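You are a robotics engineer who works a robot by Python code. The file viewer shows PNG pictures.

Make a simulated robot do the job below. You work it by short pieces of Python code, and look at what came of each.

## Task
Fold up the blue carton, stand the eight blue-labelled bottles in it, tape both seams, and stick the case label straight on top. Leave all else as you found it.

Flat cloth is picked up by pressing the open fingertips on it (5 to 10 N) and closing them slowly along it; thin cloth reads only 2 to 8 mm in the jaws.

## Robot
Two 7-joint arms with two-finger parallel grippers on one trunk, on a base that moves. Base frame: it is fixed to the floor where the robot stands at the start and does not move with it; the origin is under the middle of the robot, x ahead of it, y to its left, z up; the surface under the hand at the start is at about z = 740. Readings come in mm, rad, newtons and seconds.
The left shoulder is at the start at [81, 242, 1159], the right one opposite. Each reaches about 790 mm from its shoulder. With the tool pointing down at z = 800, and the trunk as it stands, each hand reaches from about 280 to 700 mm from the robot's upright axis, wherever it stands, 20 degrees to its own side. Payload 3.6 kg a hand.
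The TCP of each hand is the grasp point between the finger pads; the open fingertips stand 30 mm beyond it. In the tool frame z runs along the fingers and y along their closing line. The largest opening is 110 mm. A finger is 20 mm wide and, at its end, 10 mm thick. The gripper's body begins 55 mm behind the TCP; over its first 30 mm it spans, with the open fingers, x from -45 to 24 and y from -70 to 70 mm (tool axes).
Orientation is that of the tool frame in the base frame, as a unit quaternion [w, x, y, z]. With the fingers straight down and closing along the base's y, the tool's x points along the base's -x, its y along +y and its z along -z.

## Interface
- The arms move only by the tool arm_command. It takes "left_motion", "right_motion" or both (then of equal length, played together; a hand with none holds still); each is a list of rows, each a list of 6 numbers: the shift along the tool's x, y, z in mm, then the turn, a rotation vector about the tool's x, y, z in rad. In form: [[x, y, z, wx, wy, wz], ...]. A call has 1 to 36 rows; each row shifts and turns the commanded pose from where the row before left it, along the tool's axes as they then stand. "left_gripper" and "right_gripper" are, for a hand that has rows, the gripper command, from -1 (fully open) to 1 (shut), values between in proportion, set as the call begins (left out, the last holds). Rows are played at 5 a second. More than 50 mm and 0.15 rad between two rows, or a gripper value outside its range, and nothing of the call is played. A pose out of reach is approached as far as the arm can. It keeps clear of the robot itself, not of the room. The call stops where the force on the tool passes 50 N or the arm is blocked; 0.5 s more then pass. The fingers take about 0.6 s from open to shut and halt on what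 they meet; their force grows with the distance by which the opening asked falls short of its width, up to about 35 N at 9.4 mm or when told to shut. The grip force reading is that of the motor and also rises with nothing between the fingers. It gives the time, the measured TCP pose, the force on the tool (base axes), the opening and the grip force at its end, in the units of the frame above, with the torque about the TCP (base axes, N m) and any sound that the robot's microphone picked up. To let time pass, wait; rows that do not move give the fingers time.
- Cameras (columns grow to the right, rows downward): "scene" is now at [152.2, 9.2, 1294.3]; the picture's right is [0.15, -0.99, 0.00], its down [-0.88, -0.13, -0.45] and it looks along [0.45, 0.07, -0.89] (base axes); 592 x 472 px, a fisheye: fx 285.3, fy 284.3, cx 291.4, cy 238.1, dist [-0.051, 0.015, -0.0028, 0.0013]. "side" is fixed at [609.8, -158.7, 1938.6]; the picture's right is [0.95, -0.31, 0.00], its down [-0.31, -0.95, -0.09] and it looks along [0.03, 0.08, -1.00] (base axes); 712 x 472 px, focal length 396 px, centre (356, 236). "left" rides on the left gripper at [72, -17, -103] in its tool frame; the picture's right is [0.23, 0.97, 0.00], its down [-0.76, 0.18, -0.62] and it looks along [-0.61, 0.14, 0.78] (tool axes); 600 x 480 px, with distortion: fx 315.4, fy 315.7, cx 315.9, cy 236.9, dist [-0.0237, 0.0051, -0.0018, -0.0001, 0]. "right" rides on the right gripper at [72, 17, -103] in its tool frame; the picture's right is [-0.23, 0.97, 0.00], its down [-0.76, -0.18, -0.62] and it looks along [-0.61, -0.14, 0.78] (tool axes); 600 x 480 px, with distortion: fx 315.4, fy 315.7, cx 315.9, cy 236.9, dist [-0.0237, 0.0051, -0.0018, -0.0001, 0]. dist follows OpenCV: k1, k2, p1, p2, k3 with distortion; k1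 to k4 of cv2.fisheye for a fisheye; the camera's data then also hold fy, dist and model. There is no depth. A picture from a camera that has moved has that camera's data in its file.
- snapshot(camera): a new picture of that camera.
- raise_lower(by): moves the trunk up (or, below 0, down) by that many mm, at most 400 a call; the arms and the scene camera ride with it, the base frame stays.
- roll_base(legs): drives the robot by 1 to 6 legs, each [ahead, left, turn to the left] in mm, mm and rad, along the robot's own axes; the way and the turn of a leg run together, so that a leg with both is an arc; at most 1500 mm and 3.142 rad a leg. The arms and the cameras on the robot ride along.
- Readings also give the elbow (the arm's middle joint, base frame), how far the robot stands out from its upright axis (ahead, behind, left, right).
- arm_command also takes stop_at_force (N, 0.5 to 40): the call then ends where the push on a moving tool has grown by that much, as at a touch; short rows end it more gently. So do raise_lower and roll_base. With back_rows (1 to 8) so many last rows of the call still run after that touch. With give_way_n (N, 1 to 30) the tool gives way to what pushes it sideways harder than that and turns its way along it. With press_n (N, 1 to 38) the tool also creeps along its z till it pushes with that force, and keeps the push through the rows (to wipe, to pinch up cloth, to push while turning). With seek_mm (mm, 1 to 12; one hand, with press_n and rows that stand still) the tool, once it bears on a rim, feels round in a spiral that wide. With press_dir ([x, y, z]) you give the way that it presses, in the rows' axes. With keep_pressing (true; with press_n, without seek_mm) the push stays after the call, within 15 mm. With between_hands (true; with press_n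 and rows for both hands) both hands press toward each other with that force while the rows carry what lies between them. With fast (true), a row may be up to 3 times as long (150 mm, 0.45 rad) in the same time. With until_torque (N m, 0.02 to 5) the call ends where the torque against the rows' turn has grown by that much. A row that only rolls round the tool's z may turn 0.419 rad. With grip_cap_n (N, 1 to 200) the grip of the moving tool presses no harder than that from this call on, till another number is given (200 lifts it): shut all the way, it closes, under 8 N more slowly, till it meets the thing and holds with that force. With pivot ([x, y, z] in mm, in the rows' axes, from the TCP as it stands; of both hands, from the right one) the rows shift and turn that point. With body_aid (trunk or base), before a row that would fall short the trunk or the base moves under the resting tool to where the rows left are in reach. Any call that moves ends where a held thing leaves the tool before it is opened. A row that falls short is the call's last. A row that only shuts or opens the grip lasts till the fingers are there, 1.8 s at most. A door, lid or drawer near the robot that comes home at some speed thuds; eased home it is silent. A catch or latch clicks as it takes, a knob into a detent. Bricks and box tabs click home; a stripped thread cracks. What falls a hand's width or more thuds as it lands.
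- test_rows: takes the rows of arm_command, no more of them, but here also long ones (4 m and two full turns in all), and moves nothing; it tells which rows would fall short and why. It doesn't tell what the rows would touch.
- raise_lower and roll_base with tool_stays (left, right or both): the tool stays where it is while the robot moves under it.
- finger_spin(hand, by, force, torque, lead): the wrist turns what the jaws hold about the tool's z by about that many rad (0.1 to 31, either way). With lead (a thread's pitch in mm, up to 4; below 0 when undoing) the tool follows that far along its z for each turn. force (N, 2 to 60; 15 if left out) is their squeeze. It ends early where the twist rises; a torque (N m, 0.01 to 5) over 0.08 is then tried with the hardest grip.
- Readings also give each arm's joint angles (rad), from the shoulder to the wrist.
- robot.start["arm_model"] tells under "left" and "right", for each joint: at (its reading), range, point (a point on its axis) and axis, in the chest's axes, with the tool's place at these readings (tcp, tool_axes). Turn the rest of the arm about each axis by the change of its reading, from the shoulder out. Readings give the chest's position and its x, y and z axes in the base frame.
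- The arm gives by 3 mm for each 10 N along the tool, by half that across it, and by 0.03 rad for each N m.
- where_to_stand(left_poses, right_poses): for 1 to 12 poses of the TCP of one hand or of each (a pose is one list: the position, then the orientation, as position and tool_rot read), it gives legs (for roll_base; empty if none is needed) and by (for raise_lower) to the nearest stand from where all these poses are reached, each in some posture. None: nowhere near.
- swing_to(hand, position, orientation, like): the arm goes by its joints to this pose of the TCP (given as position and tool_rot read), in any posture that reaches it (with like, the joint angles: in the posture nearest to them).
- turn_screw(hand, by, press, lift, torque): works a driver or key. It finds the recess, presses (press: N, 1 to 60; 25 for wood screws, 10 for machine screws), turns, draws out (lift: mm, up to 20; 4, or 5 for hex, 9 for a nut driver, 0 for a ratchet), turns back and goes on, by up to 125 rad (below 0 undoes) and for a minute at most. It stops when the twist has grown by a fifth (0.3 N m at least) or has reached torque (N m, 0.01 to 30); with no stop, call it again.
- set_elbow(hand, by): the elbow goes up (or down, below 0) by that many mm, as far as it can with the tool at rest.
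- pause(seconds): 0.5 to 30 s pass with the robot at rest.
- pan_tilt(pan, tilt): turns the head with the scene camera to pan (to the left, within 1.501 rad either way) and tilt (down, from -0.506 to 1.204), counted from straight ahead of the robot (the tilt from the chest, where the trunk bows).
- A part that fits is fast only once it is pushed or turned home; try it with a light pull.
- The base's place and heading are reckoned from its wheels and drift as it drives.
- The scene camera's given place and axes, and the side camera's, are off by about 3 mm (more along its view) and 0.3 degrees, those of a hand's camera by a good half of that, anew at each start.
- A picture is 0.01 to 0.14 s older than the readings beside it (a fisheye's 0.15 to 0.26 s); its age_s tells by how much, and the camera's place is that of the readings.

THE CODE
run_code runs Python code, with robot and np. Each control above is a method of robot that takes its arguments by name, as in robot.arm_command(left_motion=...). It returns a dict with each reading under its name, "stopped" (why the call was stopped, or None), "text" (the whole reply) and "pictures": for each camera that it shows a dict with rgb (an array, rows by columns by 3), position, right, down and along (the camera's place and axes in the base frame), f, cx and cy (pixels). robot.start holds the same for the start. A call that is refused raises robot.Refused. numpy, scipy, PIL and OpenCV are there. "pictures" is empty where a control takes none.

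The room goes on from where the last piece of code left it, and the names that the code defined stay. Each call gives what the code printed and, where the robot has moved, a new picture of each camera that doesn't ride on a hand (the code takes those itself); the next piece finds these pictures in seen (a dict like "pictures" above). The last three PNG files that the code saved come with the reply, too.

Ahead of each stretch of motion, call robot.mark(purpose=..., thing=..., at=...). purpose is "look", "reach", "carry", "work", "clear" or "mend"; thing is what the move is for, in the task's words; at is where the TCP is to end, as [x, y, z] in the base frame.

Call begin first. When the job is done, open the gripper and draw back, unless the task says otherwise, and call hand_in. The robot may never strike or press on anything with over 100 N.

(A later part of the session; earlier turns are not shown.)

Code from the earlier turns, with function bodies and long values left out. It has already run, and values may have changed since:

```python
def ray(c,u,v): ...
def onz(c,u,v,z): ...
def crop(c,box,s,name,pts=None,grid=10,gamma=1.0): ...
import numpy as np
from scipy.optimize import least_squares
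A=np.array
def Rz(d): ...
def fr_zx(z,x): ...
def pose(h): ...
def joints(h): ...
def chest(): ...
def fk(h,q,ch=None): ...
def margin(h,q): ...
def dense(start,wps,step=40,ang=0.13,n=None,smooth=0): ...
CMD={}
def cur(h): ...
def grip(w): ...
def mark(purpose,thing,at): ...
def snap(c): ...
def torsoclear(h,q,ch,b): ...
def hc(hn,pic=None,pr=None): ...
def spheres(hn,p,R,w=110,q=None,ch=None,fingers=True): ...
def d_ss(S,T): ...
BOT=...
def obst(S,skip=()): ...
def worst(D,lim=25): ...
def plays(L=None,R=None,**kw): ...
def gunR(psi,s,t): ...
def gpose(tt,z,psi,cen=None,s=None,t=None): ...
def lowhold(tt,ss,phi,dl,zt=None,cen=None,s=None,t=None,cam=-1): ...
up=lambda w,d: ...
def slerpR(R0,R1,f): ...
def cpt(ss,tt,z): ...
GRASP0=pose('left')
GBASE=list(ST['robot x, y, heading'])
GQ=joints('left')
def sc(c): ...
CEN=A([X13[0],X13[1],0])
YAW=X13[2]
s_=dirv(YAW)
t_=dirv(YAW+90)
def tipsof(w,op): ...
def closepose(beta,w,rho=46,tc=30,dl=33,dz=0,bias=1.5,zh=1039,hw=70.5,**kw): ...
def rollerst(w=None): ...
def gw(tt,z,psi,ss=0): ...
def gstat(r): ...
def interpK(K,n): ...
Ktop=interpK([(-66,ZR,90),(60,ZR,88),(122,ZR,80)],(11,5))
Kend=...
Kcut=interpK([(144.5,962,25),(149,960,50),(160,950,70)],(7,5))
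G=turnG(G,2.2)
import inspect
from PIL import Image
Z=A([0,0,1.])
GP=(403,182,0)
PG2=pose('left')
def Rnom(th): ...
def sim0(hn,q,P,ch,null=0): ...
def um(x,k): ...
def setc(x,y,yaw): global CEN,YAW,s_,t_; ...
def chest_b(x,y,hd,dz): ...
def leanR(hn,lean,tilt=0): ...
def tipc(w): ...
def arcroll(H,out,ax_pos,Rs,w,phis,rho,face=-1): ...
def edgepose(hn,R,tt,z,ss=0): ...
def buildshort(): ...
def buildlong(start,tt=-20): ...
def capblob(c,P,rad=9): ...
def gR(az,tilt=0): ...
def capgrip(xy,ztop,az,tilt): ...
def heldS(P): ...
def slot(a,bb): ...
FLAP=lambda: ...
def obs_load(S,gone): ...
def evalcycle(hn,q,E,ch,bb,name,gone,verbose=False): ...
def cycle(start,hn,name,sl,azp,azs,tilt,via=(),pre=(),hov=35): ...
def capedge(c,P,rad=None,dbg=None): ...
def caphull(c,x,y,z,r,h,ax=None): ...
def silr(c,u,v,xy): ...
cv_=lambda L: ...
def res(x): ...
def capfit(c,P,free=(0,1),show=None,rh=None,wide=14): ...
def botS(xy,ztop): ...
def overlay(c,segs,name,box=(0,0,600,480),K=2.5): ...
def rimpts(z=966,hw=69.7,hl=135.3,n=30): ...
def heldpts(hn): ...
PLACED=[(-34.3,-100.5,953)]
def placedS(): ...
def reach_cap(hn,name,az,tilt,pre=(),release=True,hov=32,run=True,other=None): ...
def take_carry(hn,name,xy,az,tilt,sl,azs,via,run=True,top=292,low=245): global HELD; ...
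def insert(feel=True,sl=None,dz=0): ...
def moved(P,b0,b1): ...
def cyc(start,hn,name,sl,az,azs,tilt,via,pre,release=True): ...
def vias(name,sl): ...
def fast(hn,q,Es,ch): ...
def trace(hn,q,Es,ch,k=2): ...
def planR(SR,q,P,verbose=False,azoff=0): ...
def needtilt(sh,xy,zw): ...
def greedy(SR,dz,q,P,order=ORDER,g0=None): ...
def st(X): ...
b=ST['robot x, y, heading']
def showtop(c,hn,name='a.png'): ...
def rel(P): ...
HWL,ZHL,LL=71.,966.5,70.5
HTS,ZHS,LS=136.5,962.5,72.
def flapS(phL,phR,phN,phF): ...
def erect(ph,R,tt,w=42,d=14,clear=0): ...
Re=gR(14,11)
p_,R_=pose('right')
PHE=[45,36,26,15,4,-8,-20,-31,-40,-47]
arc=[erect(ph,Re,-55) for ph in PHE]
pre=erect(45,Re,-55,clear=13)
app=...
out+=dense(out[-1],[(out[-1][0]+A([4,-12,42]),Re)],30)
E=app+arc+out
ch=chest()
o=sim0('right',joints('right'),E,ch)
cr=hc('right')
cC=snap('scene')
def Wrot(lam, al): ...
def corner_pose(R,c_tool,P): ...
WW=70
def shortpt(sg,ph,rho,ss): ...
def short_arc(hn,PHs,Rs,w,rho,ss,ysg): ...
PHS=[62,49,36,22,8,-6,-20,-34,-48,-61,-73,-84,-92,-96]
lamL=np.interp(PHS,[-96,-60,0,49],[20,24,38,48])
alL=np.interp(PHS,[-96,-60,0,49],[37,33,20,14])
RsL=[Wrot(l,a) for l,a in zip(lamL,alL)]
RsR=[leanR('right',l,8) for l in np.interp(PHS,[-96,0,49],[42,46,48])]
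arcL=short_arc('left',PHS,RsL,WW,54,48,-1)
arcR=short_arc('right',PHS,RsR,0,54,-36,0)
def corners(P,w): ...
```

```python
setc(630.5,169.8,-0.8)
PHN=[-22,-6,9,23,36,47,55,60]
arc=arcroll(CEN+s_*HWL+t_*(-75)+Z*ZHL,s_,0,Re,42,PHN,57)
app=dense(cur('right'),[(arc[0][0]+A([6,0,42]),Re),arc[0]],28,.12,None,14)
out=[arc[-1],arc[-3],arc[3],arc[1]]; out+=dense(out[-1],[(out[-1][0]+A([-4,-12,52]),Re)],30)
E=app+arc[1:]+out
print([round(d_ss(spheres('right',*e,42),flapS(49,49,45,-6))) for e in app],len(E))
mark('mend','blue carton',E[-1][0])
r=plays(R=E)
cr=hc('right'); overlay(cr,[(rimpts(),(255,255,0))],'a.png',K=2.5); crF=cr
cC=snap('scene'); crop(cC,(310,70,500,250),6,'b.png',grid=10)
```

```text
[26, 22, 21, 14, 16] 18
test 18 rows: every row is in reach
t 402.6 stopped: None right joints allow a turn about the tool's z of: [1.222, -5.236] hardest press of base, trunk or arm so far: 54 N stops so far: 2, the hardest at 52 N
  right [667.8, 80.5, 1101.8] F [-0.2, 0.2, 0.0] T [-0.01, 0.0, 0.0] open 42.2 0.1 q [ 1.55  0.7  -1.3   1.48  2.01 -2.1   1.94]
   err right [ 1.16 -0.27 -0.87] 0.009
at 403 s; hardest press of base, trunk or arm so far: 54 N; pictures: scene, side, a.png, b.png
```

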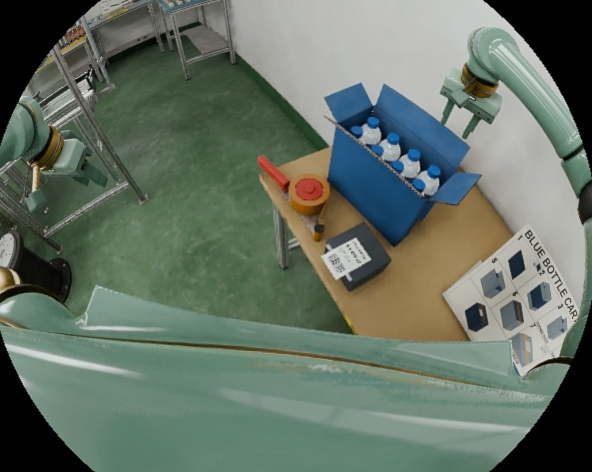

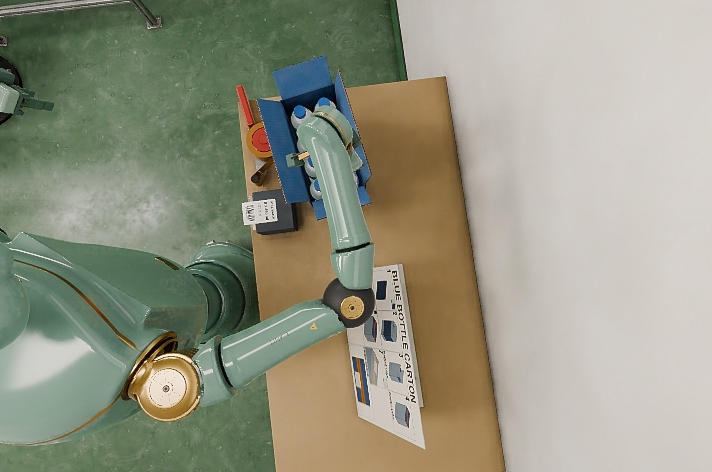

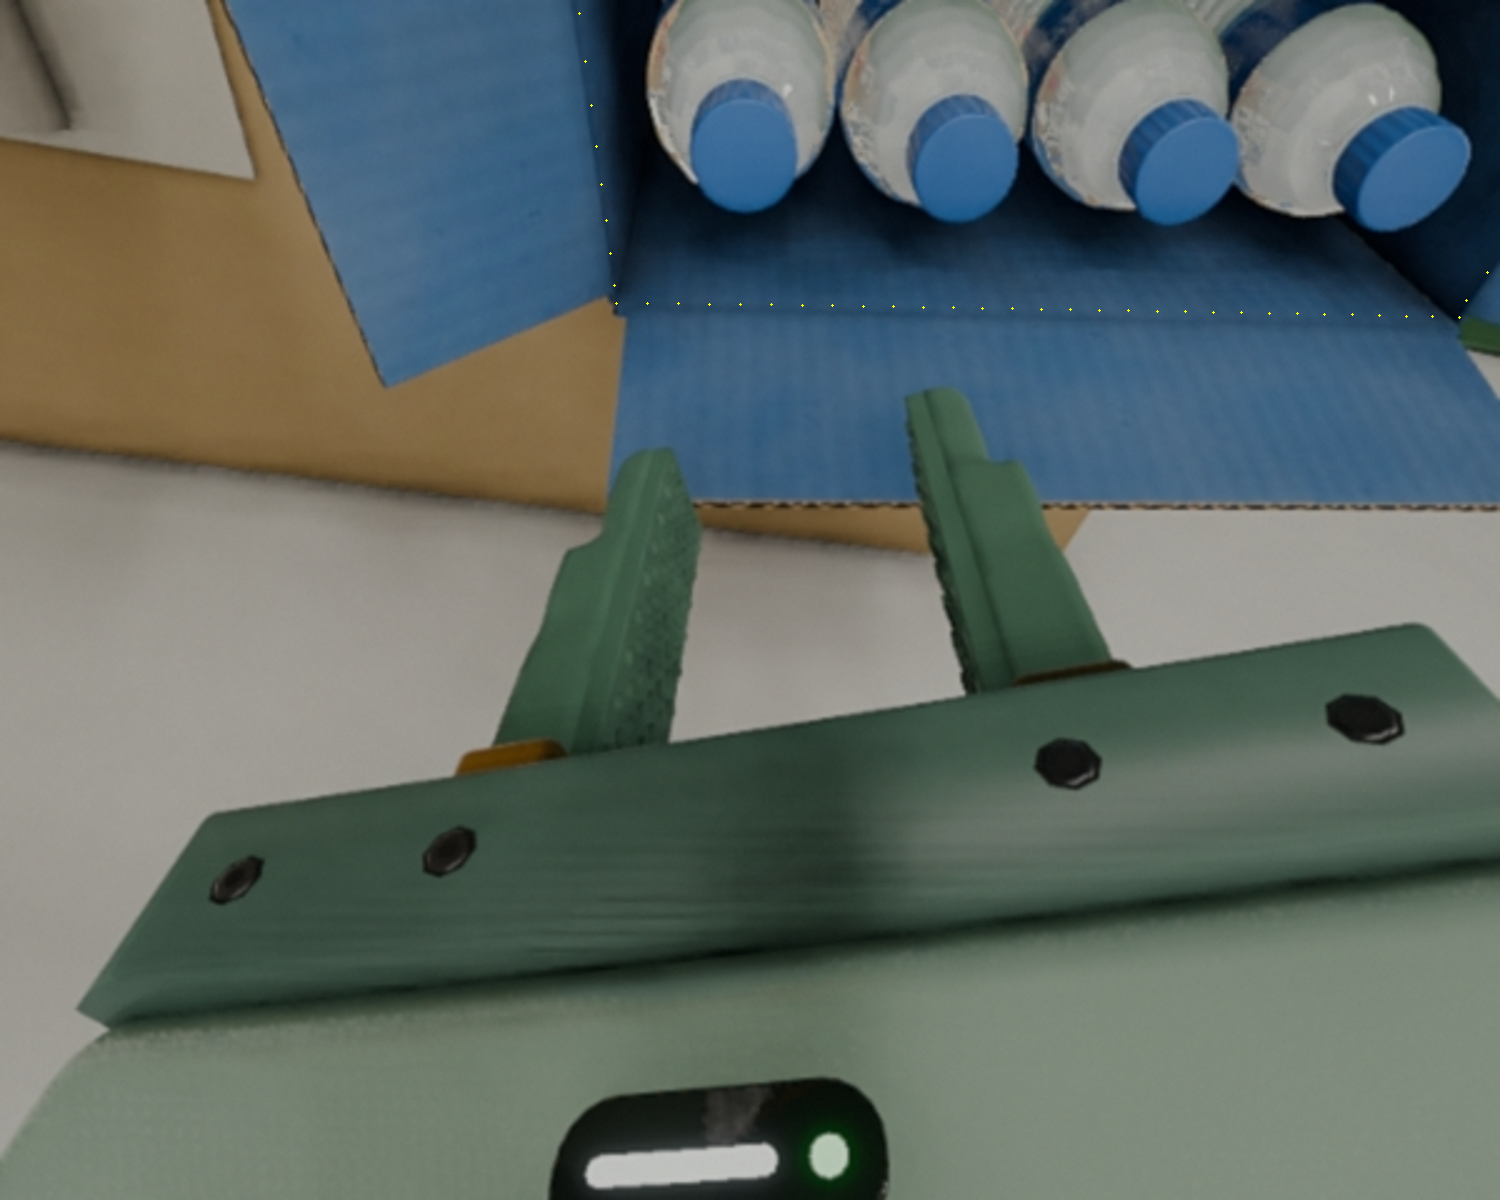

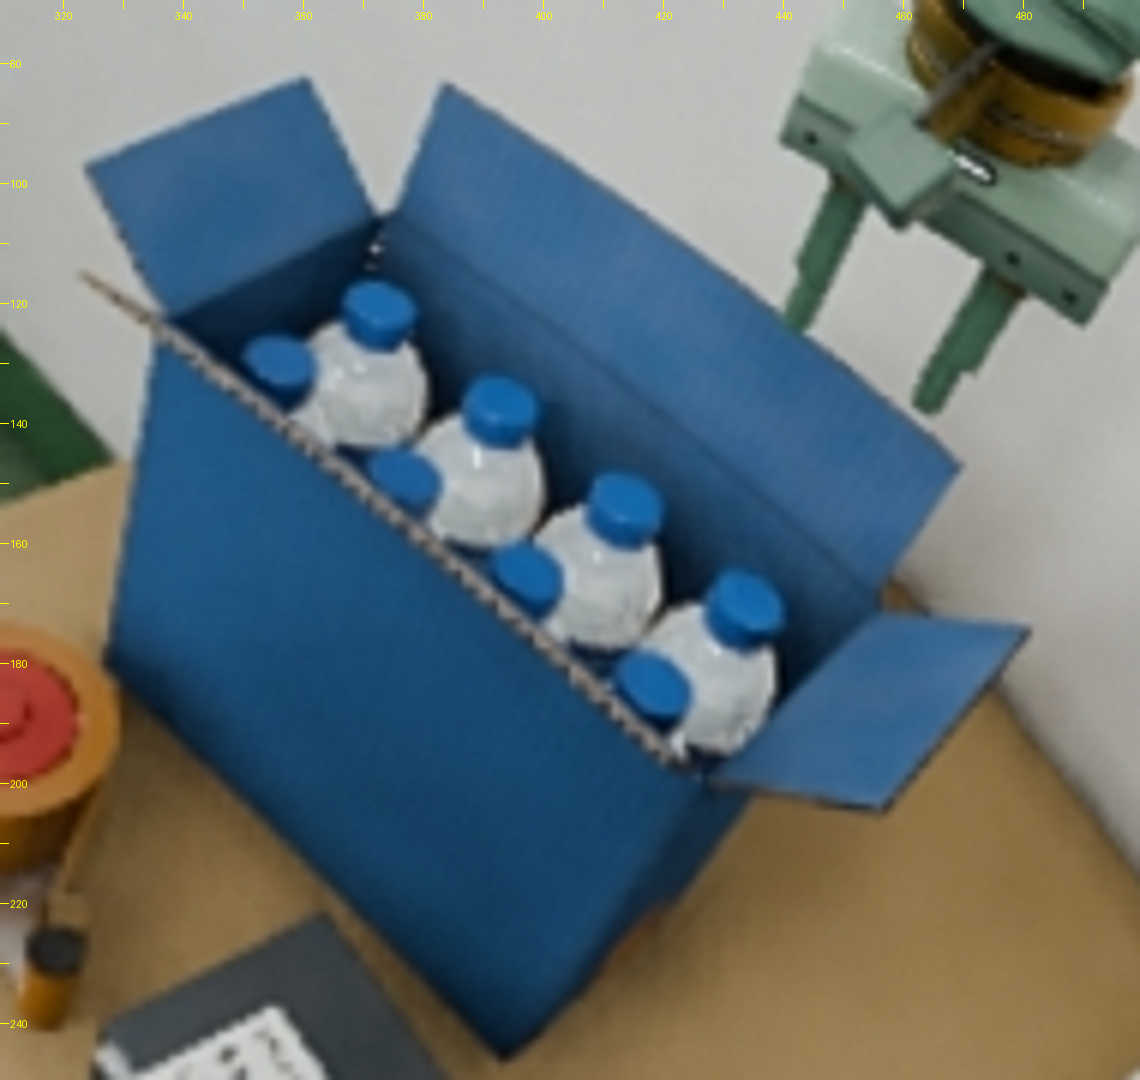

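```python
import inspect, time
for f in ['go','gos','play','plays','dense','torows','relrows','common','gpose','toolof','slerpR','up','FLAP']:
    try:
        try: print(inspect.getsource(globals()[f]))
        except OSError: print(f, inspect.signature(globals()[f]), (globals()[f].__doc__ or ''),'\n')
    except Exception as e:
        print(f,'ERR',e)
print(HTS,ZHS,HWL,ZHL,LS,LL,CEN,YAW)
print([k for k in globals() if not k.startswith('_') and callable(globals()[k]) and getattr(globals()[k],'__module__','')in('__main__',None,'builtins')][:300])
cs=snap('scene'); cd=snap('side'); cr=hc('right')
Image.fromarray(cs['rgb']).resize((1184,944),Image.BICUBIC).save('a.png')
Image.fromarray(cd['rgb']).resize((1424,944),Image.BICUBIC).save('b.png')
overlay(cr,[(rimpts(),(255,0,255))],'c.png',K=2)
```

```text
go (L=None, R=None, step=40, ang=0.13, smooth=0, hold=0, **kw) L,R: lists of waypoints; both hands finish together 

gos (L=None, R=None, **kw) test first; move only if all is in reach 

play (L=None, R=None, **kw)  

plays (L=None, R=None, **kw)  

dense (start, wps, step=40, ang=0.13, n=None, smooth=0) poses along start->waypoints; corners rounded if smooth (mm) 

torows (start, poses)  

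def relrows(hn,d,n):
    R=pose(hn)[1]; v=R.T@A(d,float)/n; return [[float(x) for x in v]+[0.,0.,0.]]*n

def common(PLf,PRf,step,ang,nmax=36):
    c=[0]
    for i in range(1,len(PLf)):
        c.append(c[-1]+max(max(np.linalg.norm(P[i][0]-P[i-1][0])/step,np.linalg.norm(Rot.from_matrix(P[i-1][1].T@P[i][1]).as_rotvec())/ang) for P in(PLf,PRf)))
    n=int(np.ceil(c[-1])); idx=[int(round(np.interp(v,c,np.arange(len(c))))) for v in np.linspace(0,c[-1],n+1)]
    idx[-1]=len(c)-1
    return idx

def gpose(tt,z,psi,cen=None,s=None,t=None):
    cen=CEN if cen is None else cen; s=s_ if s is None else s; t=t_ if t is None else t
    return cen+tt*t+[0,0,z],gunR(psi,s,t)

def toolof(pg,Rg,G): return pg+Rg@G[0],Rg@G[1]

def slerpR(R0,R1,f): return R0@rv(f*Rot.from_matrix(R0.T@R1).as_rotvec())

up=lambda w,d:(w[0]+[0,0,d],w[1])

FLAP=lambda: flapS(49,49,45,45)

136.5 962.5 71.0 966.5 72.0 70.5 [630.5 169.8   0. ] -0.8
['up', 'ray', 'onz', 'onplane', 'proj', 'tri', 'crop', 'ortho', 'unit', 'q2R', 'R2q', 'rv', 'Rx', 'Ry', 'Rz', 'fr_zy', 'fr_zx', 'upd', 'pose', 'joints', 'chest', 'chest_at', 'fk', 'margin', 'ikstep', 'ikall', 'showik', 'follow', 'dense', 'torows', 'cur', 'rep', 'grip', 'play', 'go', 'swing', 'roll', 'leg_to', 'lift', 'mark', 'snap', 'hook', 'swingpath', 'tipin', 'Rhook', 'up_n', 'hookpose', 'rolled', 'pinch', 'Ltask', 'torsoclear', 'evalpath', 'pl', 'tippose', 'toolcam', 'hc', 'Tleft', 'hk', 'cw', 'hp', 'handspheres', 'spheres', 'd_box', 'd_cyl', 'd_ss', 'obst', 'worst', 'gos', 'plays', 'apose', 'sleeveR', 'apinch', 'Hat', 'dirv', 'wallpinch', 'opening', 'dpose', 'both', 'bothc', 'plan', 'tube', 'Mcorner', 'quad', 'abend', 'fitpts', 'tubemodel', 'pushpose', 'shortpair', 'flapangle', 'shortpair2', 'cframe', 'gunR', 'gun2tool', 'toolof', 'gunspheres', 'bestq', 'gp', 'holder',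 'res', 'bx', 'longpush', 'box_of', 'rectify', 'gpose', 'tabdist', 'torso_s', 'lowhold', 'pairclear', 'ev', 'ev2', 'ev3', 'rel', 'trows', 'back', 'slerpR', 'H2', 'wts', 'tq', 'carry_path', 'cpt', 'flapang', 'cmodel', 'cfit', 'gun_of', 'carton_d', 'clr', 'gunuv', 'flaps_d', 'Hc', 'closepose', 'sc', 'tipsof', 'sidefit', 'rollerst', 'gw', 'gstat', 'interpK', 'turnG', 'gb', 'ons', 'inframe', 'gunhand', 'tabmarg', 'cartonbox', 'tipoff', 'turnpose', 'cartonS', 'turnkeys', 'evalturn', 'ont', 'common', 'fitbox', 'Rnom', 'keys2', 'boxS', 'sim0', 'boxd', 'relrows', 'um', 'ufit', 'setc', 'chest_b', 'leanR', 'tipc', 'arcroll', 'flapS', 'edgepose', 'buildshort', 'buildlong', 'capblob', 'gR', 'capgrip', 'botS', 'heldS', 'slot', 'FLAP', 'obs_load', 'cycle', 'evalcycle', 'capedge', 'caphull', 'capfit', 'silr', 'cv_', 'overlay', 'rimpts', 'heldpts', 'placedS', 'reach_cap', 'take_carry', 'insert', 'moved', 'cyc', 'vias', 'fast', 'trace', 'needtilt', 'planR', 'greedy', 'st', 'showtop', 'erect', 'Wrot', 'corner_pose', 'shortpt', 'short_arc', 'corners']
at 403 s; hardest press of base, trunk or arm so far: 54 N; pictures: a.png, b.png, c.png
```

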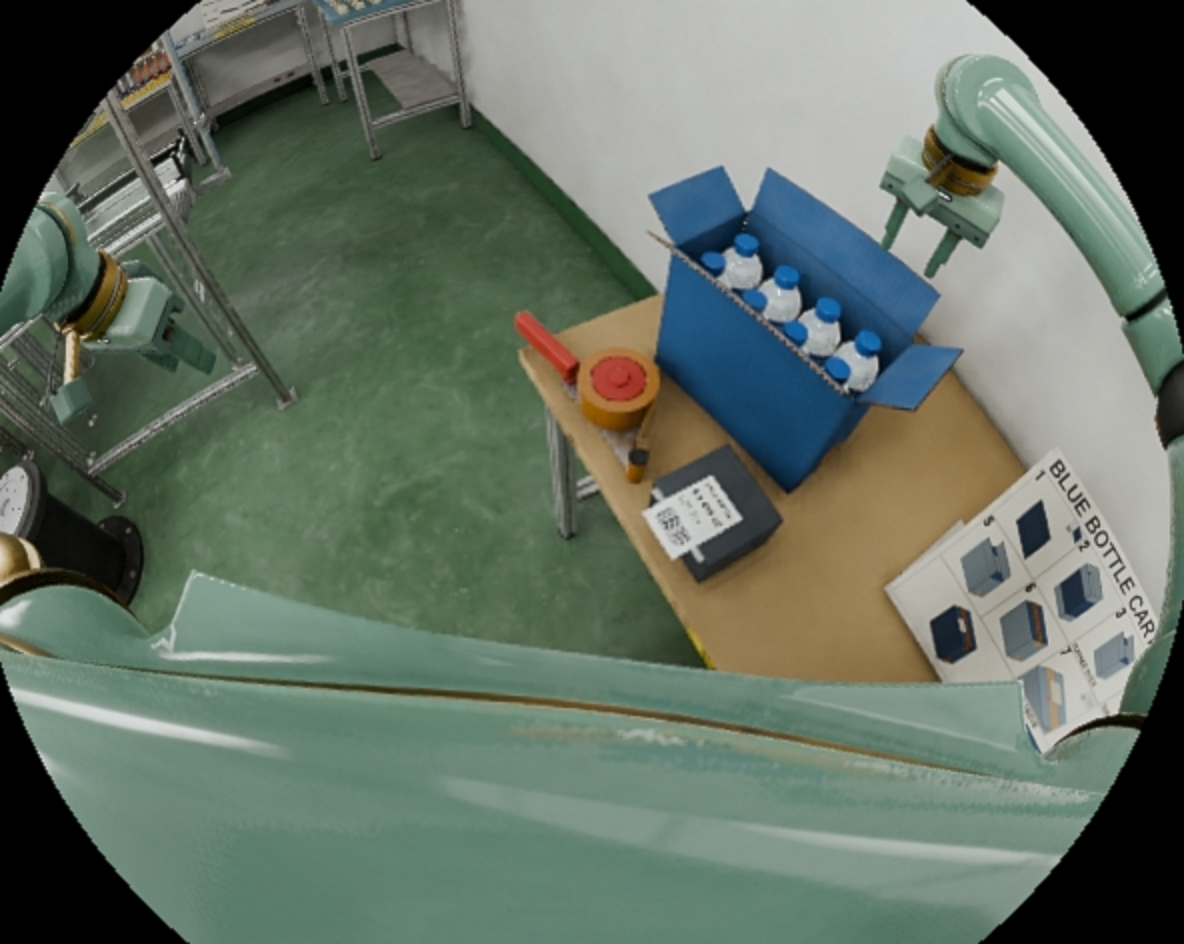

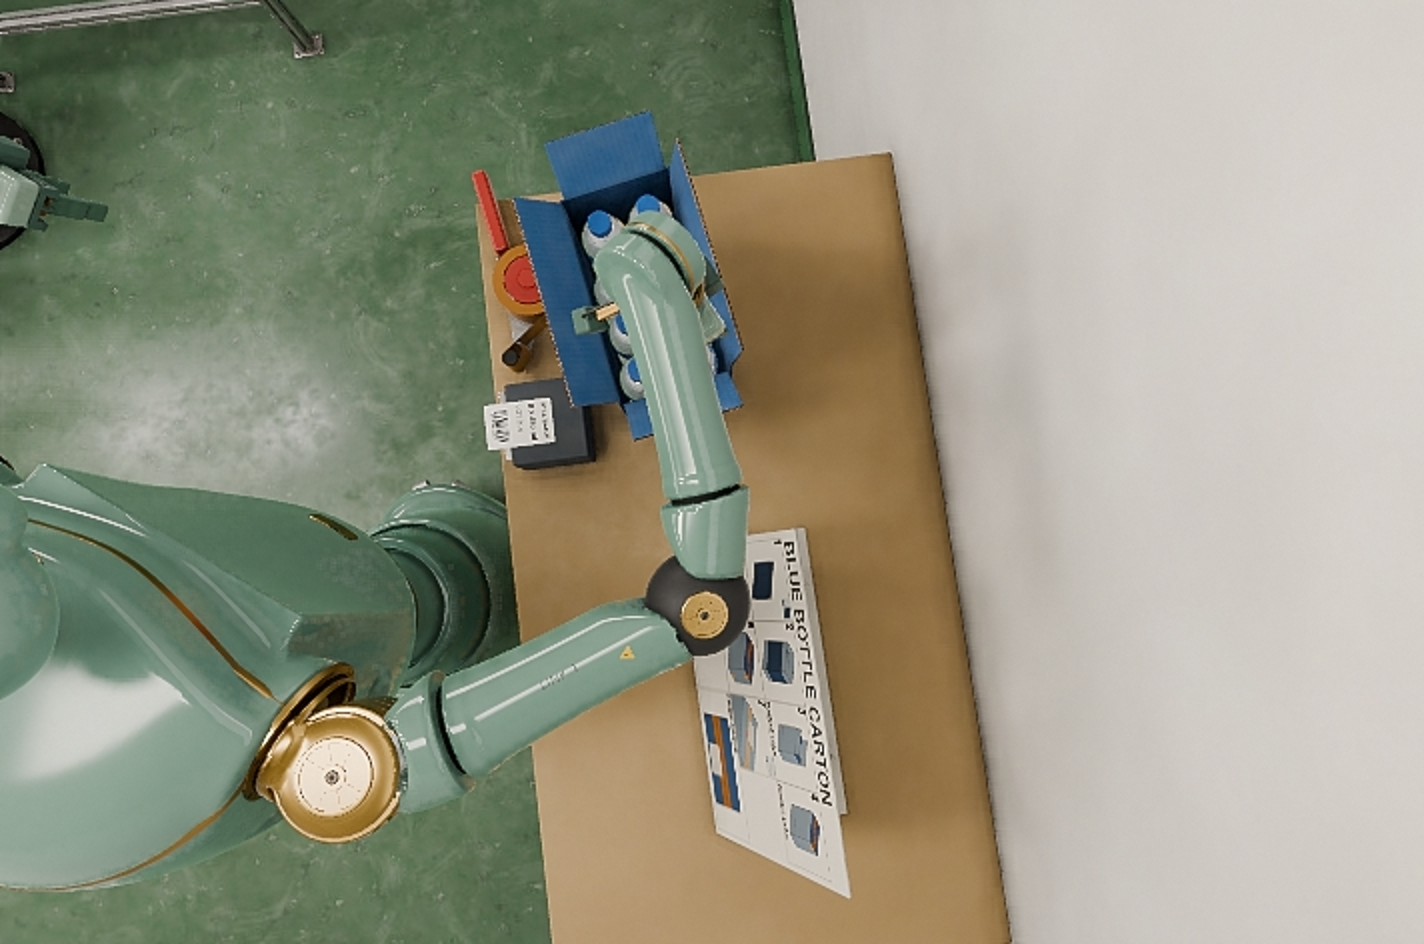

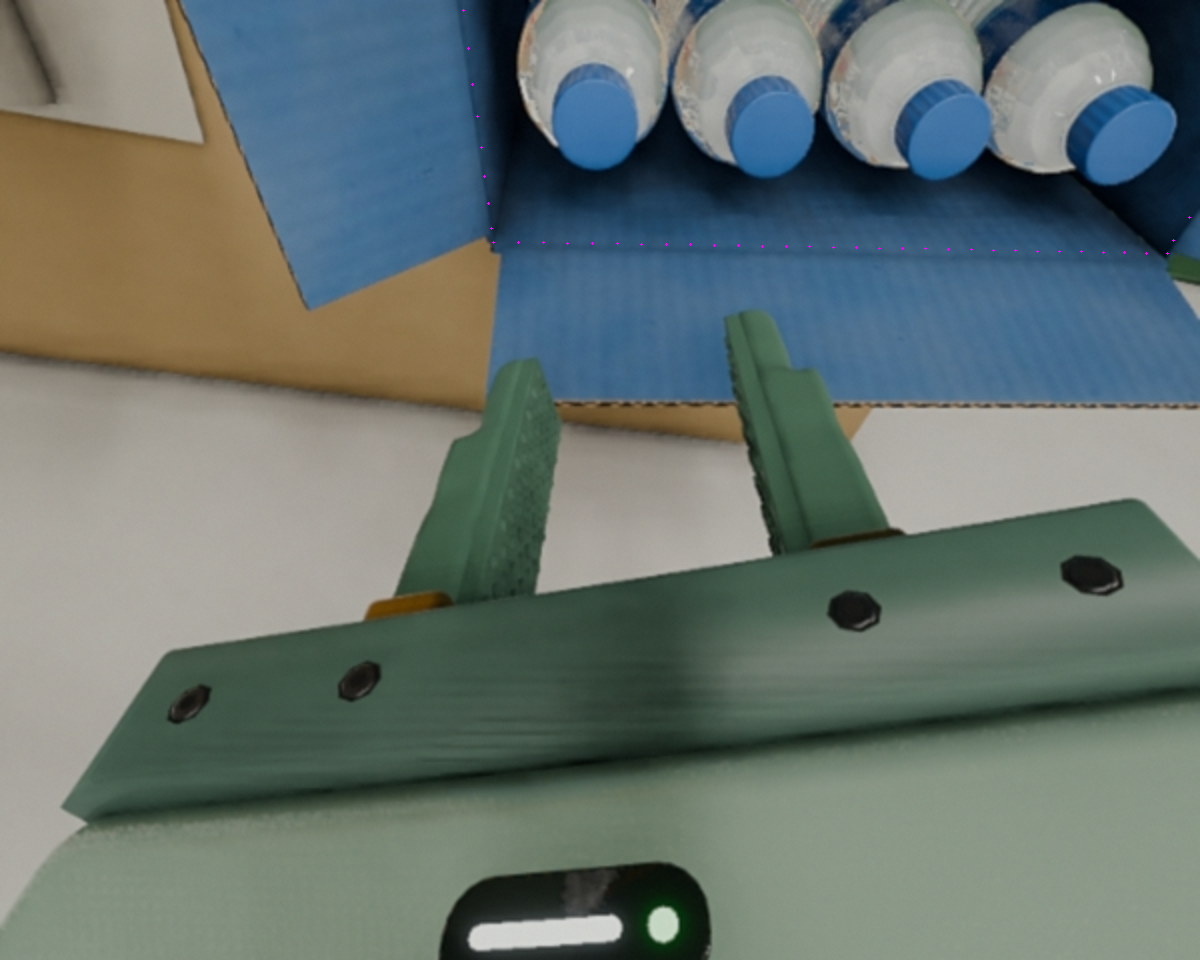

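```python
def longang(c,u,v,sg=1,hw=None):
    hw=HWL if hw is None else hw
    o,d=ray(c,u,v); H=CEN+s_*sg*hw+Z*ZHL
    oo=A([(o-H)@s_*sg,(o-H)[2]]); dd=A([d@s_*sg,d[2]])
    a=dd@dd; b=2*oo@dd; cc=oo@oo-LL**2; D=b*b-4*a*cc
    if D<0: return None
    out=[]
    for k in((-b-D**.5)/(2*a),(-b+D**.5)/(2*a)):
        X=oo+k*dd; out.append((round(float(np.degrees(np.arctan2(X[0],X[1]))),1),round(float((o+k*d-CEN)@t_),1)))
    return out
for u,v in[(560/2-.25,403/2-.25),(1190/2,406/2-.25)]: print(longang(cr,u,v))
for u,v in[(500/2,251/2-.25),(1165/2,258/2-.25)]: print(st(onz(cr,u,v,966.5)))
c2=sc(cd)
for u,v in[(679/2,139/2),(744/2,350/2)]: print('side',longang(c2,u,v))
print(robot.start.keys())
print(pose('left'),pose('right'))
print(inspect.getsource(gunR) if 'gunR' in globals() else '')
print(G,GP,PG2)
```

```text
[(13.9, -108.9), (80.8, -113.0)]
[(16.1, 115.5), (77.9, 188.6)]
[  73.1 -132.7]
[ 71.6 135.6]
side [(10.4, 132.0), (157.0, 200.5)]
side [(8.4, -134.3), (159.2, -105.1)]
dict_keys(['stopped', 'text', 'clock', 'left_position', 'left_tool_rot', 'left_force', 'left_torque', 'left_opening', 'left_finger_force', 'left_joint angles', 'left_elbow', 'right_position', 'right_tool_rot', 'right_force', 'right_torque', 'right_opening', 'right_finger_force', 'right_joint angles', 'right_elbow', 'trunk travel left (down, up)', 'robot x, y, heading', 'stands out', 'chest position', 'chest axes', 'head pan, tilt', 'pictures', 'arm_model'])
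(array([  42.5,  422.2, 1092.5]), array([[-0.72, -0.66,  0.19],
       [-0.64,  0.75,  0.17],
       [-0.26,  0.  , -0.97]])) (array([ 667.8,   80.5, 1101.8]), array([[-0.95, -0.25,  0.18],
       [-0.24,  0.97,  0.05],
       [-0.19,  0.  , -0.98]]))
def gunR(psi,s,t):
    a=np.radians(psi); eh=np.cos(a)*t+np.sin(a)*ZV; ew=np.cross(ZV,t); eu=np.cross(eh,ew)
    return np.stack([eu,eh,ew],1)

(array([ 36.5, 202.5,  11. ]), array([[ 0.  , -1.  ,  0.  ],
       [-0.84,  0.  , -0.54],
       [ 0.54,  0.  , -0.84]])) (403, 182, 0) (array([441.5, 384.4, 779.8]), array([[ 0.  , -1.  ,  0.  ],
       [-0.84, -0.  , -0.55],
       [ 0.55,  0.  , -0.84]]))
at 403 s; hardest press of base, trunk or arm so far: 54 N; pictures: none, as the robot has not moved
```

```python
def lowest(P,w,ysg):
    ys=[-9.5,9.5] if ysg==0 else [ysg*w/2,ysg*(w/2+9.5)]
    C=A([[x,y,30] for x in(-9.5,9.5) for y in ys]); X=C@P[1].T+P[0]; return X[np.argmin(X[:,2])]
def Wpath(P0,w,zn,betas,lam,rho_end=45,give=3.0):
    """near fingertip slides on the short flap at height zn, far finger folds the far flap"""
    tn=(lowest(P0,w,-1)-CEN)@t_; H=CEN+s_*HWL+Z*ZHL; out=[]
    Cn=A([[x,y,30] for x in(-9.5,9.5) for y in(-w/2,-w/2-9.5)])
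    Ff=A([[x,y,z] for x in(-9.5,9.5) for y in(w/2,w/2+9.5) for z in np.arange(30,-40,-1.)])
    def place(al,ss):
        R=leanR('left',lam,al); W=Cn@R.T; k=np.argmin(W[:,2]); return CEN+s_*ss+t_*tn+Z*zn-W[k],R
    def gap(P,b):
        d=-s_*np.sin(b)+Z*np.cos(b); n=s_*np.cos(b)+Z*np.sin(b); X=Ff@P[1].T+P[0]-H; r=X@d; g=X@n-2
        g=np.where(r<=LL,g,1e3); k=np.argmin(g); return g[k],r[k]
    for be in betas:
        b=np.radians(be)
        if be<=38:
            al=37.; ss=min(np.arange(-70,70,.25),key=lambda v:abs(gap(place(al,v),b)[0])); 
        else:
            rho=np.interp(be,[38,50,90],[RH38,RH38-1,rho_end])
            f=least_squares(lambda v:[gap(place(*v),b)[0],gap(place(*v),b)[1]-rho],[al,ss],diff_step=1e-2); al,ss=f.x
        P=place(al,ss); g,r=gap(P,b)
        if be<=38:
            X=Ff[0]@P[1].T+P[0]-H; RH38=min((Ff@P[1].T+P[0]-H)@(-s_*np.sin(b)+Z*np.cos(b)))
        out.append(((P[0]-Z*give*np.interp(be,[10,90],[0,1]),P[1]),be,round(al,1),round(ss,1),round(g,1),round(r,1)))
    return out
WW=72
PHS=[62,55,49,40,30,20,10,0,-10,-20,-30,-40,-50,-60,-70,-80,-88,-94]
def shorts(ssL=48,rhoL=52,rhoR=50):
    RL=[leanR('left',np.interp(p,[-94,-20,49],[20,36,48]),np.interp(p,[-80,0,49],[37,22,14])) for p in PHS]
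    RR=[leanR('right',np.interp(p,[-94,49],[42,48]),8) for p in PHS]
    PR=[62,55,49,40,30,20,10,0,-10,-21,-32,-43,-54,-65,-76,-87,-96,-103]
    return short_arc('left',PHS,RL,WW,rhoL,ssL,-1),short_arc('right',PR,RR,0,rhoR,-36,0)
SL,SR=shorts()
for i in range(0,len(PHS),1):
    X=lowest(SL[i],WW,-1); Y=lowest(SR[i],0,0); print(PHS[i],st(X),X[2].round(1),'far',corners(SL[i],WW)[[1,3]].tolist(),'| R',st(Y),Y[2].round(1))
zn=lowest(SL[-1],WW,-1)[2]
WP=Wpath(SL[-1],WW,zn,[-10,0,10,20,30,38,45,52,60,68,75,82,89],20)
for x in WP: print(x[1:],x[0][0].round())
```

```text
62 [ 45.1 196.1] 969.1 far [[130.0, 183.0, 1005.0], [133.0, 196.0, 991.0]] | R [ -44.4 -194.3] 967.6
55 [ 45.1 193. ] 974.7 far [[130.0, 180.0, 1010.0], [133.0, 193.0, 997.0]] | R [ -44.4 -191.3] 972.9
49 [ 45.1 189.8] 979.1 far [[130.0, 177.0, 1015.0], [133.0, 190.0, 1001.0]] | R [ -44.4 -188.3] 977.2
40 [ 45.3 184.6] 985.2 far [[129.0, 171.0, 1023.0], [133.0, 185.0, 1010.0]] | R [ -44.4 -183. ] 983.0
30 [ 45.4 177.7] 991.0 far [[128.0, 164.0, 1031.0], [132.0, 178.0, 1018.0]] | R [ -44.4 -176.1] 988.4
20 [ 45.6 170.1] 995.4 far [[128.0, 156.0, 1037.0], [132.0, 170.0, 1025.0]] | R [ -44.4 -168.5] 992.4
10 [ 45.7 161.8] 998.3 far [[127.0, 147.0, 1042.0], [131.0, 162.0, 1030.0]] | R [ -44.5 -160.3] 995.1
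0 [ 45.9 153.2] 999.7 far [[126.0, 138.0, 1045.0], [130.0, 153.0, 1034.0]] | R [ -44.5 -151.7] 996.3
-10 [ 46.  145.1] 999.9 far [[125.0, 130.0, 1047.0], [129.0, 145.0, 1037.0]] | R [ -44.5 -143.6] 996.1
-20 [ 46.1 137.2] 998.6 far [[123.0, 122.0, 1048.0], [128.0, 137.0, 1038.0]] | R [ -44.5 -134.8] 994.1
-30 [ 46.2 129.8] 996.1 far [[122.0, 114.0, 1048.0], [127.0, 130.0, 1038.0]] | R [ -44.5 -126.6] 990.5
-40 [ 46.3 123.1] 992.2 far [[121.0, 107.0, 1046.0], [126.0, 123.0, 1037.0]] | R [ -44.5 -119.3] 985.4
-50 [ 46.4 117.2] 987.2 far [[119.0, 101.0, 1043.0], [124.0, 117.0, 1035.0]] | R [ -44.5 -114.6] 980.9
-60 [ 46.4 112.4] 981.2 far [[118.0, 96.0, 1038.0], [123.0, 112.0, 1031.0]] | R [ -44.5 -111.5] 976.3
-70 [ 46.4 108.8] 974.7 far [[116.0, 92.0, 1034.0], [121.0, 109.0, 1027.0]] | R [ -44.5 -109.4] 971.3
-80 [ 46.4 107.1] 969.7 far [[115.0, 90.0, 1030.0], [119.0, 107.0, 1024.0]] | R [ -44.5 -108.2] 966.0
-88 [ 46.3 106.4] 965.6 far [[115.0, 89.0, 1026.0], [119.0, 106.0, 1020.0]] | R [ -44.5 -108. ] 961.5
-94 [ 46.2 106.3] 962.4 far [[115.0, 88.0, 1022.0], [119.0, 106.0, 1017.0]] | R [ -44.5 -108.3] 958.0
(-10, 37.0, np.float64(38.2), np.float64(0.1), np.float64(70.4)) [ 688.  277. 1015.]
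(0, 37.0, np.float64(27.2), np.float64(0.1), np.float64(70.5)) [ 677.  277. 1015.]
(10, 37.0, np.float64(14.2), np.float64(-0.1), np.float64(70.4)) [ 664.  277. 1015.]
(20, 37.0, np.float64(0.2), np.float64(0.1), np.float64(70.2)) [ 650.  277. 1015.]
(30, 37.0, np.float64(-14.8), np.float64(0.1), np.float64(69.8)) [ 635.  277. 1014.]
(38, 37.0, np.float64(-26.8), np.float64(-0.1), np.float64(55.5)) [ 623.  278. 1014.]
(45, np.float64(32.9), np.float64(-34.8), np.float64(0.0), np.float64(54.8)) [ 618.  278. 1012.]
(52, np.float64(28.5), np.float64(-41.9), np.float64(0.0), np.float64(53.9)) [ 615.  278. 1010.]
(60, np.float64(23.0), np.float64(-48.1), np.float64(0.0), np.float64(52.0)) [ 614.  278. 1007.]
(68, np.float64(17.7), np.float64(-52.4), np.float64(0.0), np.float64(50.1)) [ 613.  278. 1004.]
(75, np.float64(13.2), np.float64(-54.7), np.float64(0.0), np.float64(48.5)) [ 614.  278. 1001.]
(82, np.float64(8.9), np.float64(-55.7), np.float64(-0.0), np.float64(46.9)) [616. 278. 998.]
(89, np.float64(4.9), np.float64(-55.4), np.float64(-0.0), np.float64(45.2)) [619. 278. 995.]
at 403 s; hardest press of base, trunk or arm so far: 54 N; pictures: none, as the robot has not moved
```

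```python
def slideout(P,PH,sg,d):
    out=[]
    for (p,R),ph in zip(P,PH):
        a=np.radians(ph); out.append((p+(t_*sg*np.sin(a)+Z*np.cos(a))*d*np.interp(ph,[-90,-40],[1,0]),R))
    return out
PR=[62,55,49,40,30,20,10,0,-10,-21,-32,-43,-54,-65,-76,-87,-96,-102]
def shorts(ssL=48,rhoL=60,rhoR=60):
    RL=[leanR('left',np.interp(p,[-94,-20,49],[20,36,48]),np.interp(p,[-80,0,49],[37,22,14])) for p in PHS]
    RR=[leanR('right',np.interp(p,[-94,49],[42,48]),8) for p in PHS]
    return slideout(short_arc('left',PHS,RL,WW,rhoL,ssL,-1),PHS,1,10),slideout(short_arc('right',PR,RR,0,rhoR,-36,0),PR,-1,8)
SL,SR=shorts()
for i in (0,2,7,12,15,16,17):
    X=lowest(SL[i],WW,-1); Y=lowest(SR[i],0,0); print(PHS[i],st(X),X[2].round(1),'| R',st(Y),Y[2].round(1))
def lowR(phi,dl,roll_):
    f=np.radians(phi); d=np.radians(dl); hz=np.cos(f)*s_+np.sin(f)*t_
    z=np.cos(d)*hz-np.sin(d)*Z; x=-(np.sin(d)*hz+np.cos(d)*Z); return fr_zx(z,x)@Rz(roll_)
R0=lowR(0,33,0); print(R0.round(2), lowR(0,33,20).round(2))
P=closepose(90,88,zh=967,hw=71); print(corners(P,88),P[0])
P=closepose(45,104,zh=967,hw=71); print(corners(P,104),P[0])
print(joints('left'),joints('right'))
for h in('left','right'): print([j['range'] for j in robot.start['arm_model'][h]['joints']] if 'joints' in robot.start['arm_model'][h] else robot.start['arm_model'][h].keys())
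print(GQ,GRASP0,GBASE)
```

```text
62 [ 45.1 203.1] 972.9 | R [ -44.4 -203.1] 972.3
49 [ 45.1 195.8] 984.4 | R [ -44.4 -195.8] 983.7
0 [ 45.9 153.2] 1007.7 | R [ -44.5 -151.7] 1006.3
-50 [ 46.4 109.6] 993.6 | R [ -44.5 -104.7] 988.0
-80 [46.4 91.4] 972.5 | R [-44.5 -90.7] 966.9
-88 [46.3 88.8] 966.2 | R [-44.5 -90.1] 959.6
-94 [46.2 88.3] 961.1 | R [-44.5 -90.6] 954.8
[[-0.54  0.01  0.84]
 [ 0.01  1.   -0.01]
 [-0.84  0.   -0.54]] [[-0.51  0.2   0.84]
 [ 0.35  0.94 -0.01]
 [-0.79  0.29 -0.54]]
[[ 37. -11. 986.]
 [-17.  81. 986.]
 [ 29. -16. 970.]
 [-26.  76. 970.]] [614.85 189.68 993.89]
[[  52.   -6. 1017.]
 [ -35.   80. 1017.]
 [  45.  -13. 1001.]
 [ -42.   73. 1001.]] [ 618.    185.55 1025.54]
[ 1.07  1.76 -0.96  2.35  1.97 -1.55  1.09] [ 1.55  0.7  -1.3   1.48  2.01 -2.1   1.94]
dict_keys(['at', 'range', 'point', 'axis', 'slides', 'tcp', 'tool_axes'])
dict_keys(['at', 'range', 'point', 'axis', 'slides', 'tcp', 'tool_axes'])
[ 0.43  0.06 -1.1   1.22  1.02 -1.    2.7 ] (array([ 385.8, -162.4,  779.6]), array([[ 0.01, -1.  , -0.  ],
       [-0.82, -0.01, -0.57],
       [ 0.57,  0.01, -0.82]])) [55.7, -46.2, -0.052]
at 403 s; hardest press of base, trunk or arm so far: 54 N; pictures: none, as the robot has not moved
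```

```python
WC=92; TC_=26; RHOC=46
def sweep(w=WC,tc=TC_):
    """right hand: +y finger pushes the near flap in, -y finger rides high and lands on the far flap"""
    H=CEN-s_*HWL+Z*ZHL; C=A([[x,y,30] for x in(-9.5,9.5) for y in(w/2,w/2+9.5)])
    Pe=closepose(52,w,rho=RHOC+1,tc=tc,zh=ZHL,hw=HWL,bias=0); ce=Pe[0]+Pe[1]@C.mean(0); tn=(ce-CEN)@t_
    phe=np.degrees(np.arctan2(Pe[1][:,2]@t_,Pe[1][:,2]@s_)); out=[]
    for g in[62,50,40,28,16,4,-8,-18,-27,-34,-40,-45]:
        R=lowR(np.interp(g,[-45,0,62],[phe+3,45,42]),33,np.interp(g,[-45,-40,-34,-27,-18,62],[-3,-10,-16,-20,-21,-21]))
        a=np.radians(g); d=-s_*np.sin(a)+Z*np.cos(a); n=s_*np.cos(a)+Z*np.sin(a); W=C@R.T; c=W.mean(0)
        p=H+d*np.interp(g,[-45,0],[51,54])-c+t_*tn; p=p+n*(-2-((p+W-H)@n).max()); out.append((g,(p,R)))
    return out
SW=sweep()
for g,P in SW: print(g,corners(P,WC).tolist())
CL=[closepose(b,WC,rho=RHOC+(90-b)/38,tc=TC_,zh=ZHL,hw=HWL,bias=np.interp(b,[52,90],[0,1.5]),dz=-np.interp(b,[45,90],[2,6])) for b in(52,60,68,76,84,90)]
for P in CL: print(corners(P,WC).tolist())
print(robot.start['arm_model']['left']['range'],robot.start['arm_model']['right']['range'])
```

```text
62 [[-41.0, 12.0, 1020.0], [-127.0, 74.0, 987.0], [-44.0, -0.0, 1006.0], [-129.0, 62.0, 972.0]]
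50 [[-36.0, 12.0, 1031.0], [-122.0, 74.0, 998.0], [-39.0, 1.0, 1017.0], [-125.0, 62.0, 983.0]]
40 [[-30.0, 13.0, 1040.0], [-117.0, 74.0, 1007.0], [-33.0, 1.0, 1025.0], [-119.0, 62.0, 992.0]]
28 [[-21.0, 14.0, 1049.0], [-108.0, 74.0, 1015.0], [-23.0, 2.0, 1034.0], [-110.0, 62.0, 1000.0]]
16 [[-9.0, 15.0, 1055.0], [-97.0, 74.0, 1022.0], [-12.0, 3.0, 1040.0], [-99.0, 62.0, 1007.0]]
4 [[3.0, 16.0, 1059.0], [-85.0, 74.0, 1026.0], [1.0, 4.0, 1044.0], [-87.0, 62.0, 1011.0]]
-8 [[17.0, 17.0, 1060.0], [-72.0, 74.0, 1026.0], [15.0, 5.0, 1045.0], [-74.0, 62.0, 1011.0]]
-18 [[26.0, 17.0, 1058.0], [-64.0, 74.0, 1025.0], [24.0, 6.0, 1043.0], [-66.0, 62.0, 1010.0]]
-27 [[33.0, 17.0, 1054.0], [-57.0, 74.0, 1022.0], [31.0, 6.0, 1039.0], [-59.0, 62.0, 1007.0]]
-34 [[39.0, 13.0, 1046.0], [-51.0, 74.0, 1020.0], [36.0, 2.0, 1031.0], [-54.0, 63.0, 1005.0]]
-40 [[42.0, 7.0, 1034.0], [-45.0, 73.0, 1018.0], [38.0, -3.0, 1018.0], [-50.0, 64.0, 1002.0]]
-45 [[43.0, 0.0, 1021.0], [-41.0, 73.0, 1016.0], [37.0, -8.0, 1005.0], [-47.0, 65.0, 1000.0]]
[[46.0, -6.0, 1011.0], [-32.0, 73.0, 1011.0], [39.0, -14.0, 995.0], [-39.0, 65.0, 995.0]]
[[43.0, -11.0, 1005.0], [-27.0, 76.0, 1005.0], [35.0, -17.0, 989.0], [-35.0, 69.0, 989.0]]
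[[40.0, -14.0, 998.0], [-23.0, 77.0, 998.0], [32.0, -20.0, 982.0], [-31.0, 72.0, 982.0]]
[[39.0, -16.0, 991.0], [-20.0, 79.0, 991.0], [30.0, -21.0, 975.0], [-28.0, 73.0, 975.0]]
[[38.0, -17.0, 984.0], [-18.0, 79.0, 984.0], [29.0, -22.0, 968.0], [-27.0, 74.0, 968.0]]
[[37.0, -17.0, 979.0], [-17.0, 79.0, 979.0], [28.0, -23.0, 963.0], [-26.0, 74.0, 963.0]]
[[-1.15192, 2.96706], [-0.40143, 2.56563], [-2.56563, 2.56563], [0.03491, 2.51327], [-2.86234, 2.86234], [-2.86234, 2.86234], [-3.00197, 3.00197]] [[-1.15192, 2.96706], [-0.40143, 2.56563], [-2.56563, 2.56563], [0.03491, 2.51327], [-2.86234, 2.86234], [-2.86234, 2.86234], [-3.00197, 3.00197]]
at 403 s; hardest press of base, trunk or arm so far: 54 N; pictures: none, as the robot has not moved
```

```python
def tipat(R,ss,tt,z,ytool=0): return cpt(ss,tt,z)-R@A([0,ytool,30.]),R
def mkseq():
    SL,SR=shorts(); zn=lowest(SL[-1],WW,-1)[2]
    WP=[x[0] for x in Wpath(SL[-1],WW,zn,[-10,0,10,20,30,38,45,52,60,68,75,82,89],20)]
    SW=[x[1] for x in sweep()]
    CL=[closepose(b,WC,rho=RHOC+(90-b)/38,tc=TC_,zh=ZHL,hw=HWL,bias=np.interp(b,[52,90],[0,1.5]),dz=-np.interp(b,[45,90],[2,6])) for b in(52,60,68,76,84,90)]
    return SL,SR,WP,SW,CL
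SL,SR,WP,SW,CL=mkseq()
PGa=(PG2[0]-PG2[1][:,2]*70,PG2[1])
def Ltogun(): 
    return [up(WP[-1],45),(WP[-1][0]+[-30,40,100],slerpR(WP[-1][1],gR(0),.3)),(A([470,400,1040.]),gR(0)),(A([441,440,920.]),slerpR(gR(0),PG2[1],.8)),PGa,PG2]
def Rtosweep():
    return [(SR[-1][0]+[-8,-8,45],SR[-1][1]),tipat(slerpR(SR[-1][1],SW[0][1],.5),-80,-50,1060),(SW[0][0]+[-28,-10,55],SW[0][1]),SW[0]]
TK=[(-150,924,100),(-148.5,960,98),(-150,975,95),(-135,980,90),(0,980,86),(122,980,80),(146,965,28),(149.5,950,25),(156,913,52),(151.5,889,47.5)]
b_now=robot.start and (71,-103,.738)
r=robot.pause(seconds=.5) if False else None
def evalstand(b,dz,verbose=False):
    ch=chest_b(*b,dz); res={}
    for hn in('left','right'):
        q=joints(hn); P0=moved(pose(hn),b_now,b); P0=up(P0,dz-96.5)
        if hn=='left':
            segs=[('app',[(SL[0][0]+[0,25,25],SL[0][1]),SL[0]]),('short',SL[1:]),('W',WP),('gun',Ltogun()),('lift',[up(PG2,120),(A([440,330,1100.]),slerpR(PG2[1],gw(0,1000,100)[1],.5)),gw(0,1060,100,-60),gw(-190,1030,100),gw(-175,924,100)]),('tape',[gw(*k) for k in TK])]
        else:
            segs=[('app',[(SR[0][0]+[0,-25,25],SR[0][1]),SR[0]]),('short',SR[1:]),('tosw',Rtosweep()),('sweep',SW[1:]),('close',CL)]
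        for nm,W in segs:
            D=dense(P0,W,30,.1); o=sim0(hn,q,D,ch); q=o[-1][0]; P0=D[-1]
            res[hn[0]+nm]=(round(max(x[1] for x in o),1),round(min(margin(hn,x[0]) for x in o),2),round(min(torsoclear(hn,x[0],ch,b) for x in o)),q.round(2),fk(hn,q,ch)[2][3].round())
    print(b,dz)
    for k,v in res.items(): print('   ',k,*v)
for b,dz in[((45,40,-.04),96.5),((58,16,-.014),96.5),((30,10,0.0),96.5),((55,-20,0.0),96.5)]: evalstand(b,dz)
```

```text
Traceback (most recent call last):
  File "code234", line 30, in <module>
    for b,dz in[((45,40,-.04),96.5),((58,16,-.014),96.5),((30,10,0.0),96.5),((55,-20,0.0),96.5)]: evalstand(b,dz)
                                                                                                  ~~~~~~~~~^^^^^^
  File "code234", line 27, in evalstand
    res[hn[0]+nm]=(round(max(x[1] for x in o),1),round(min(margin(hn,x[0]) for x in o),2),round(min(torsoclear(hn,x[0],ch,b) for x in o)),q.round(2),fk(hn,q,ch)[2][3].round())
                                                       ~~~^^^^^^^^^^^^^^^^^^^^^^^^^^^^
ValueError: The truth value of an array with more than one element is ambiguous. Use a.any() or a.all()
at 403 s; hardest press of base, trunk or arm so far: 54 N; pictures: none, as the robot has not moved
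```

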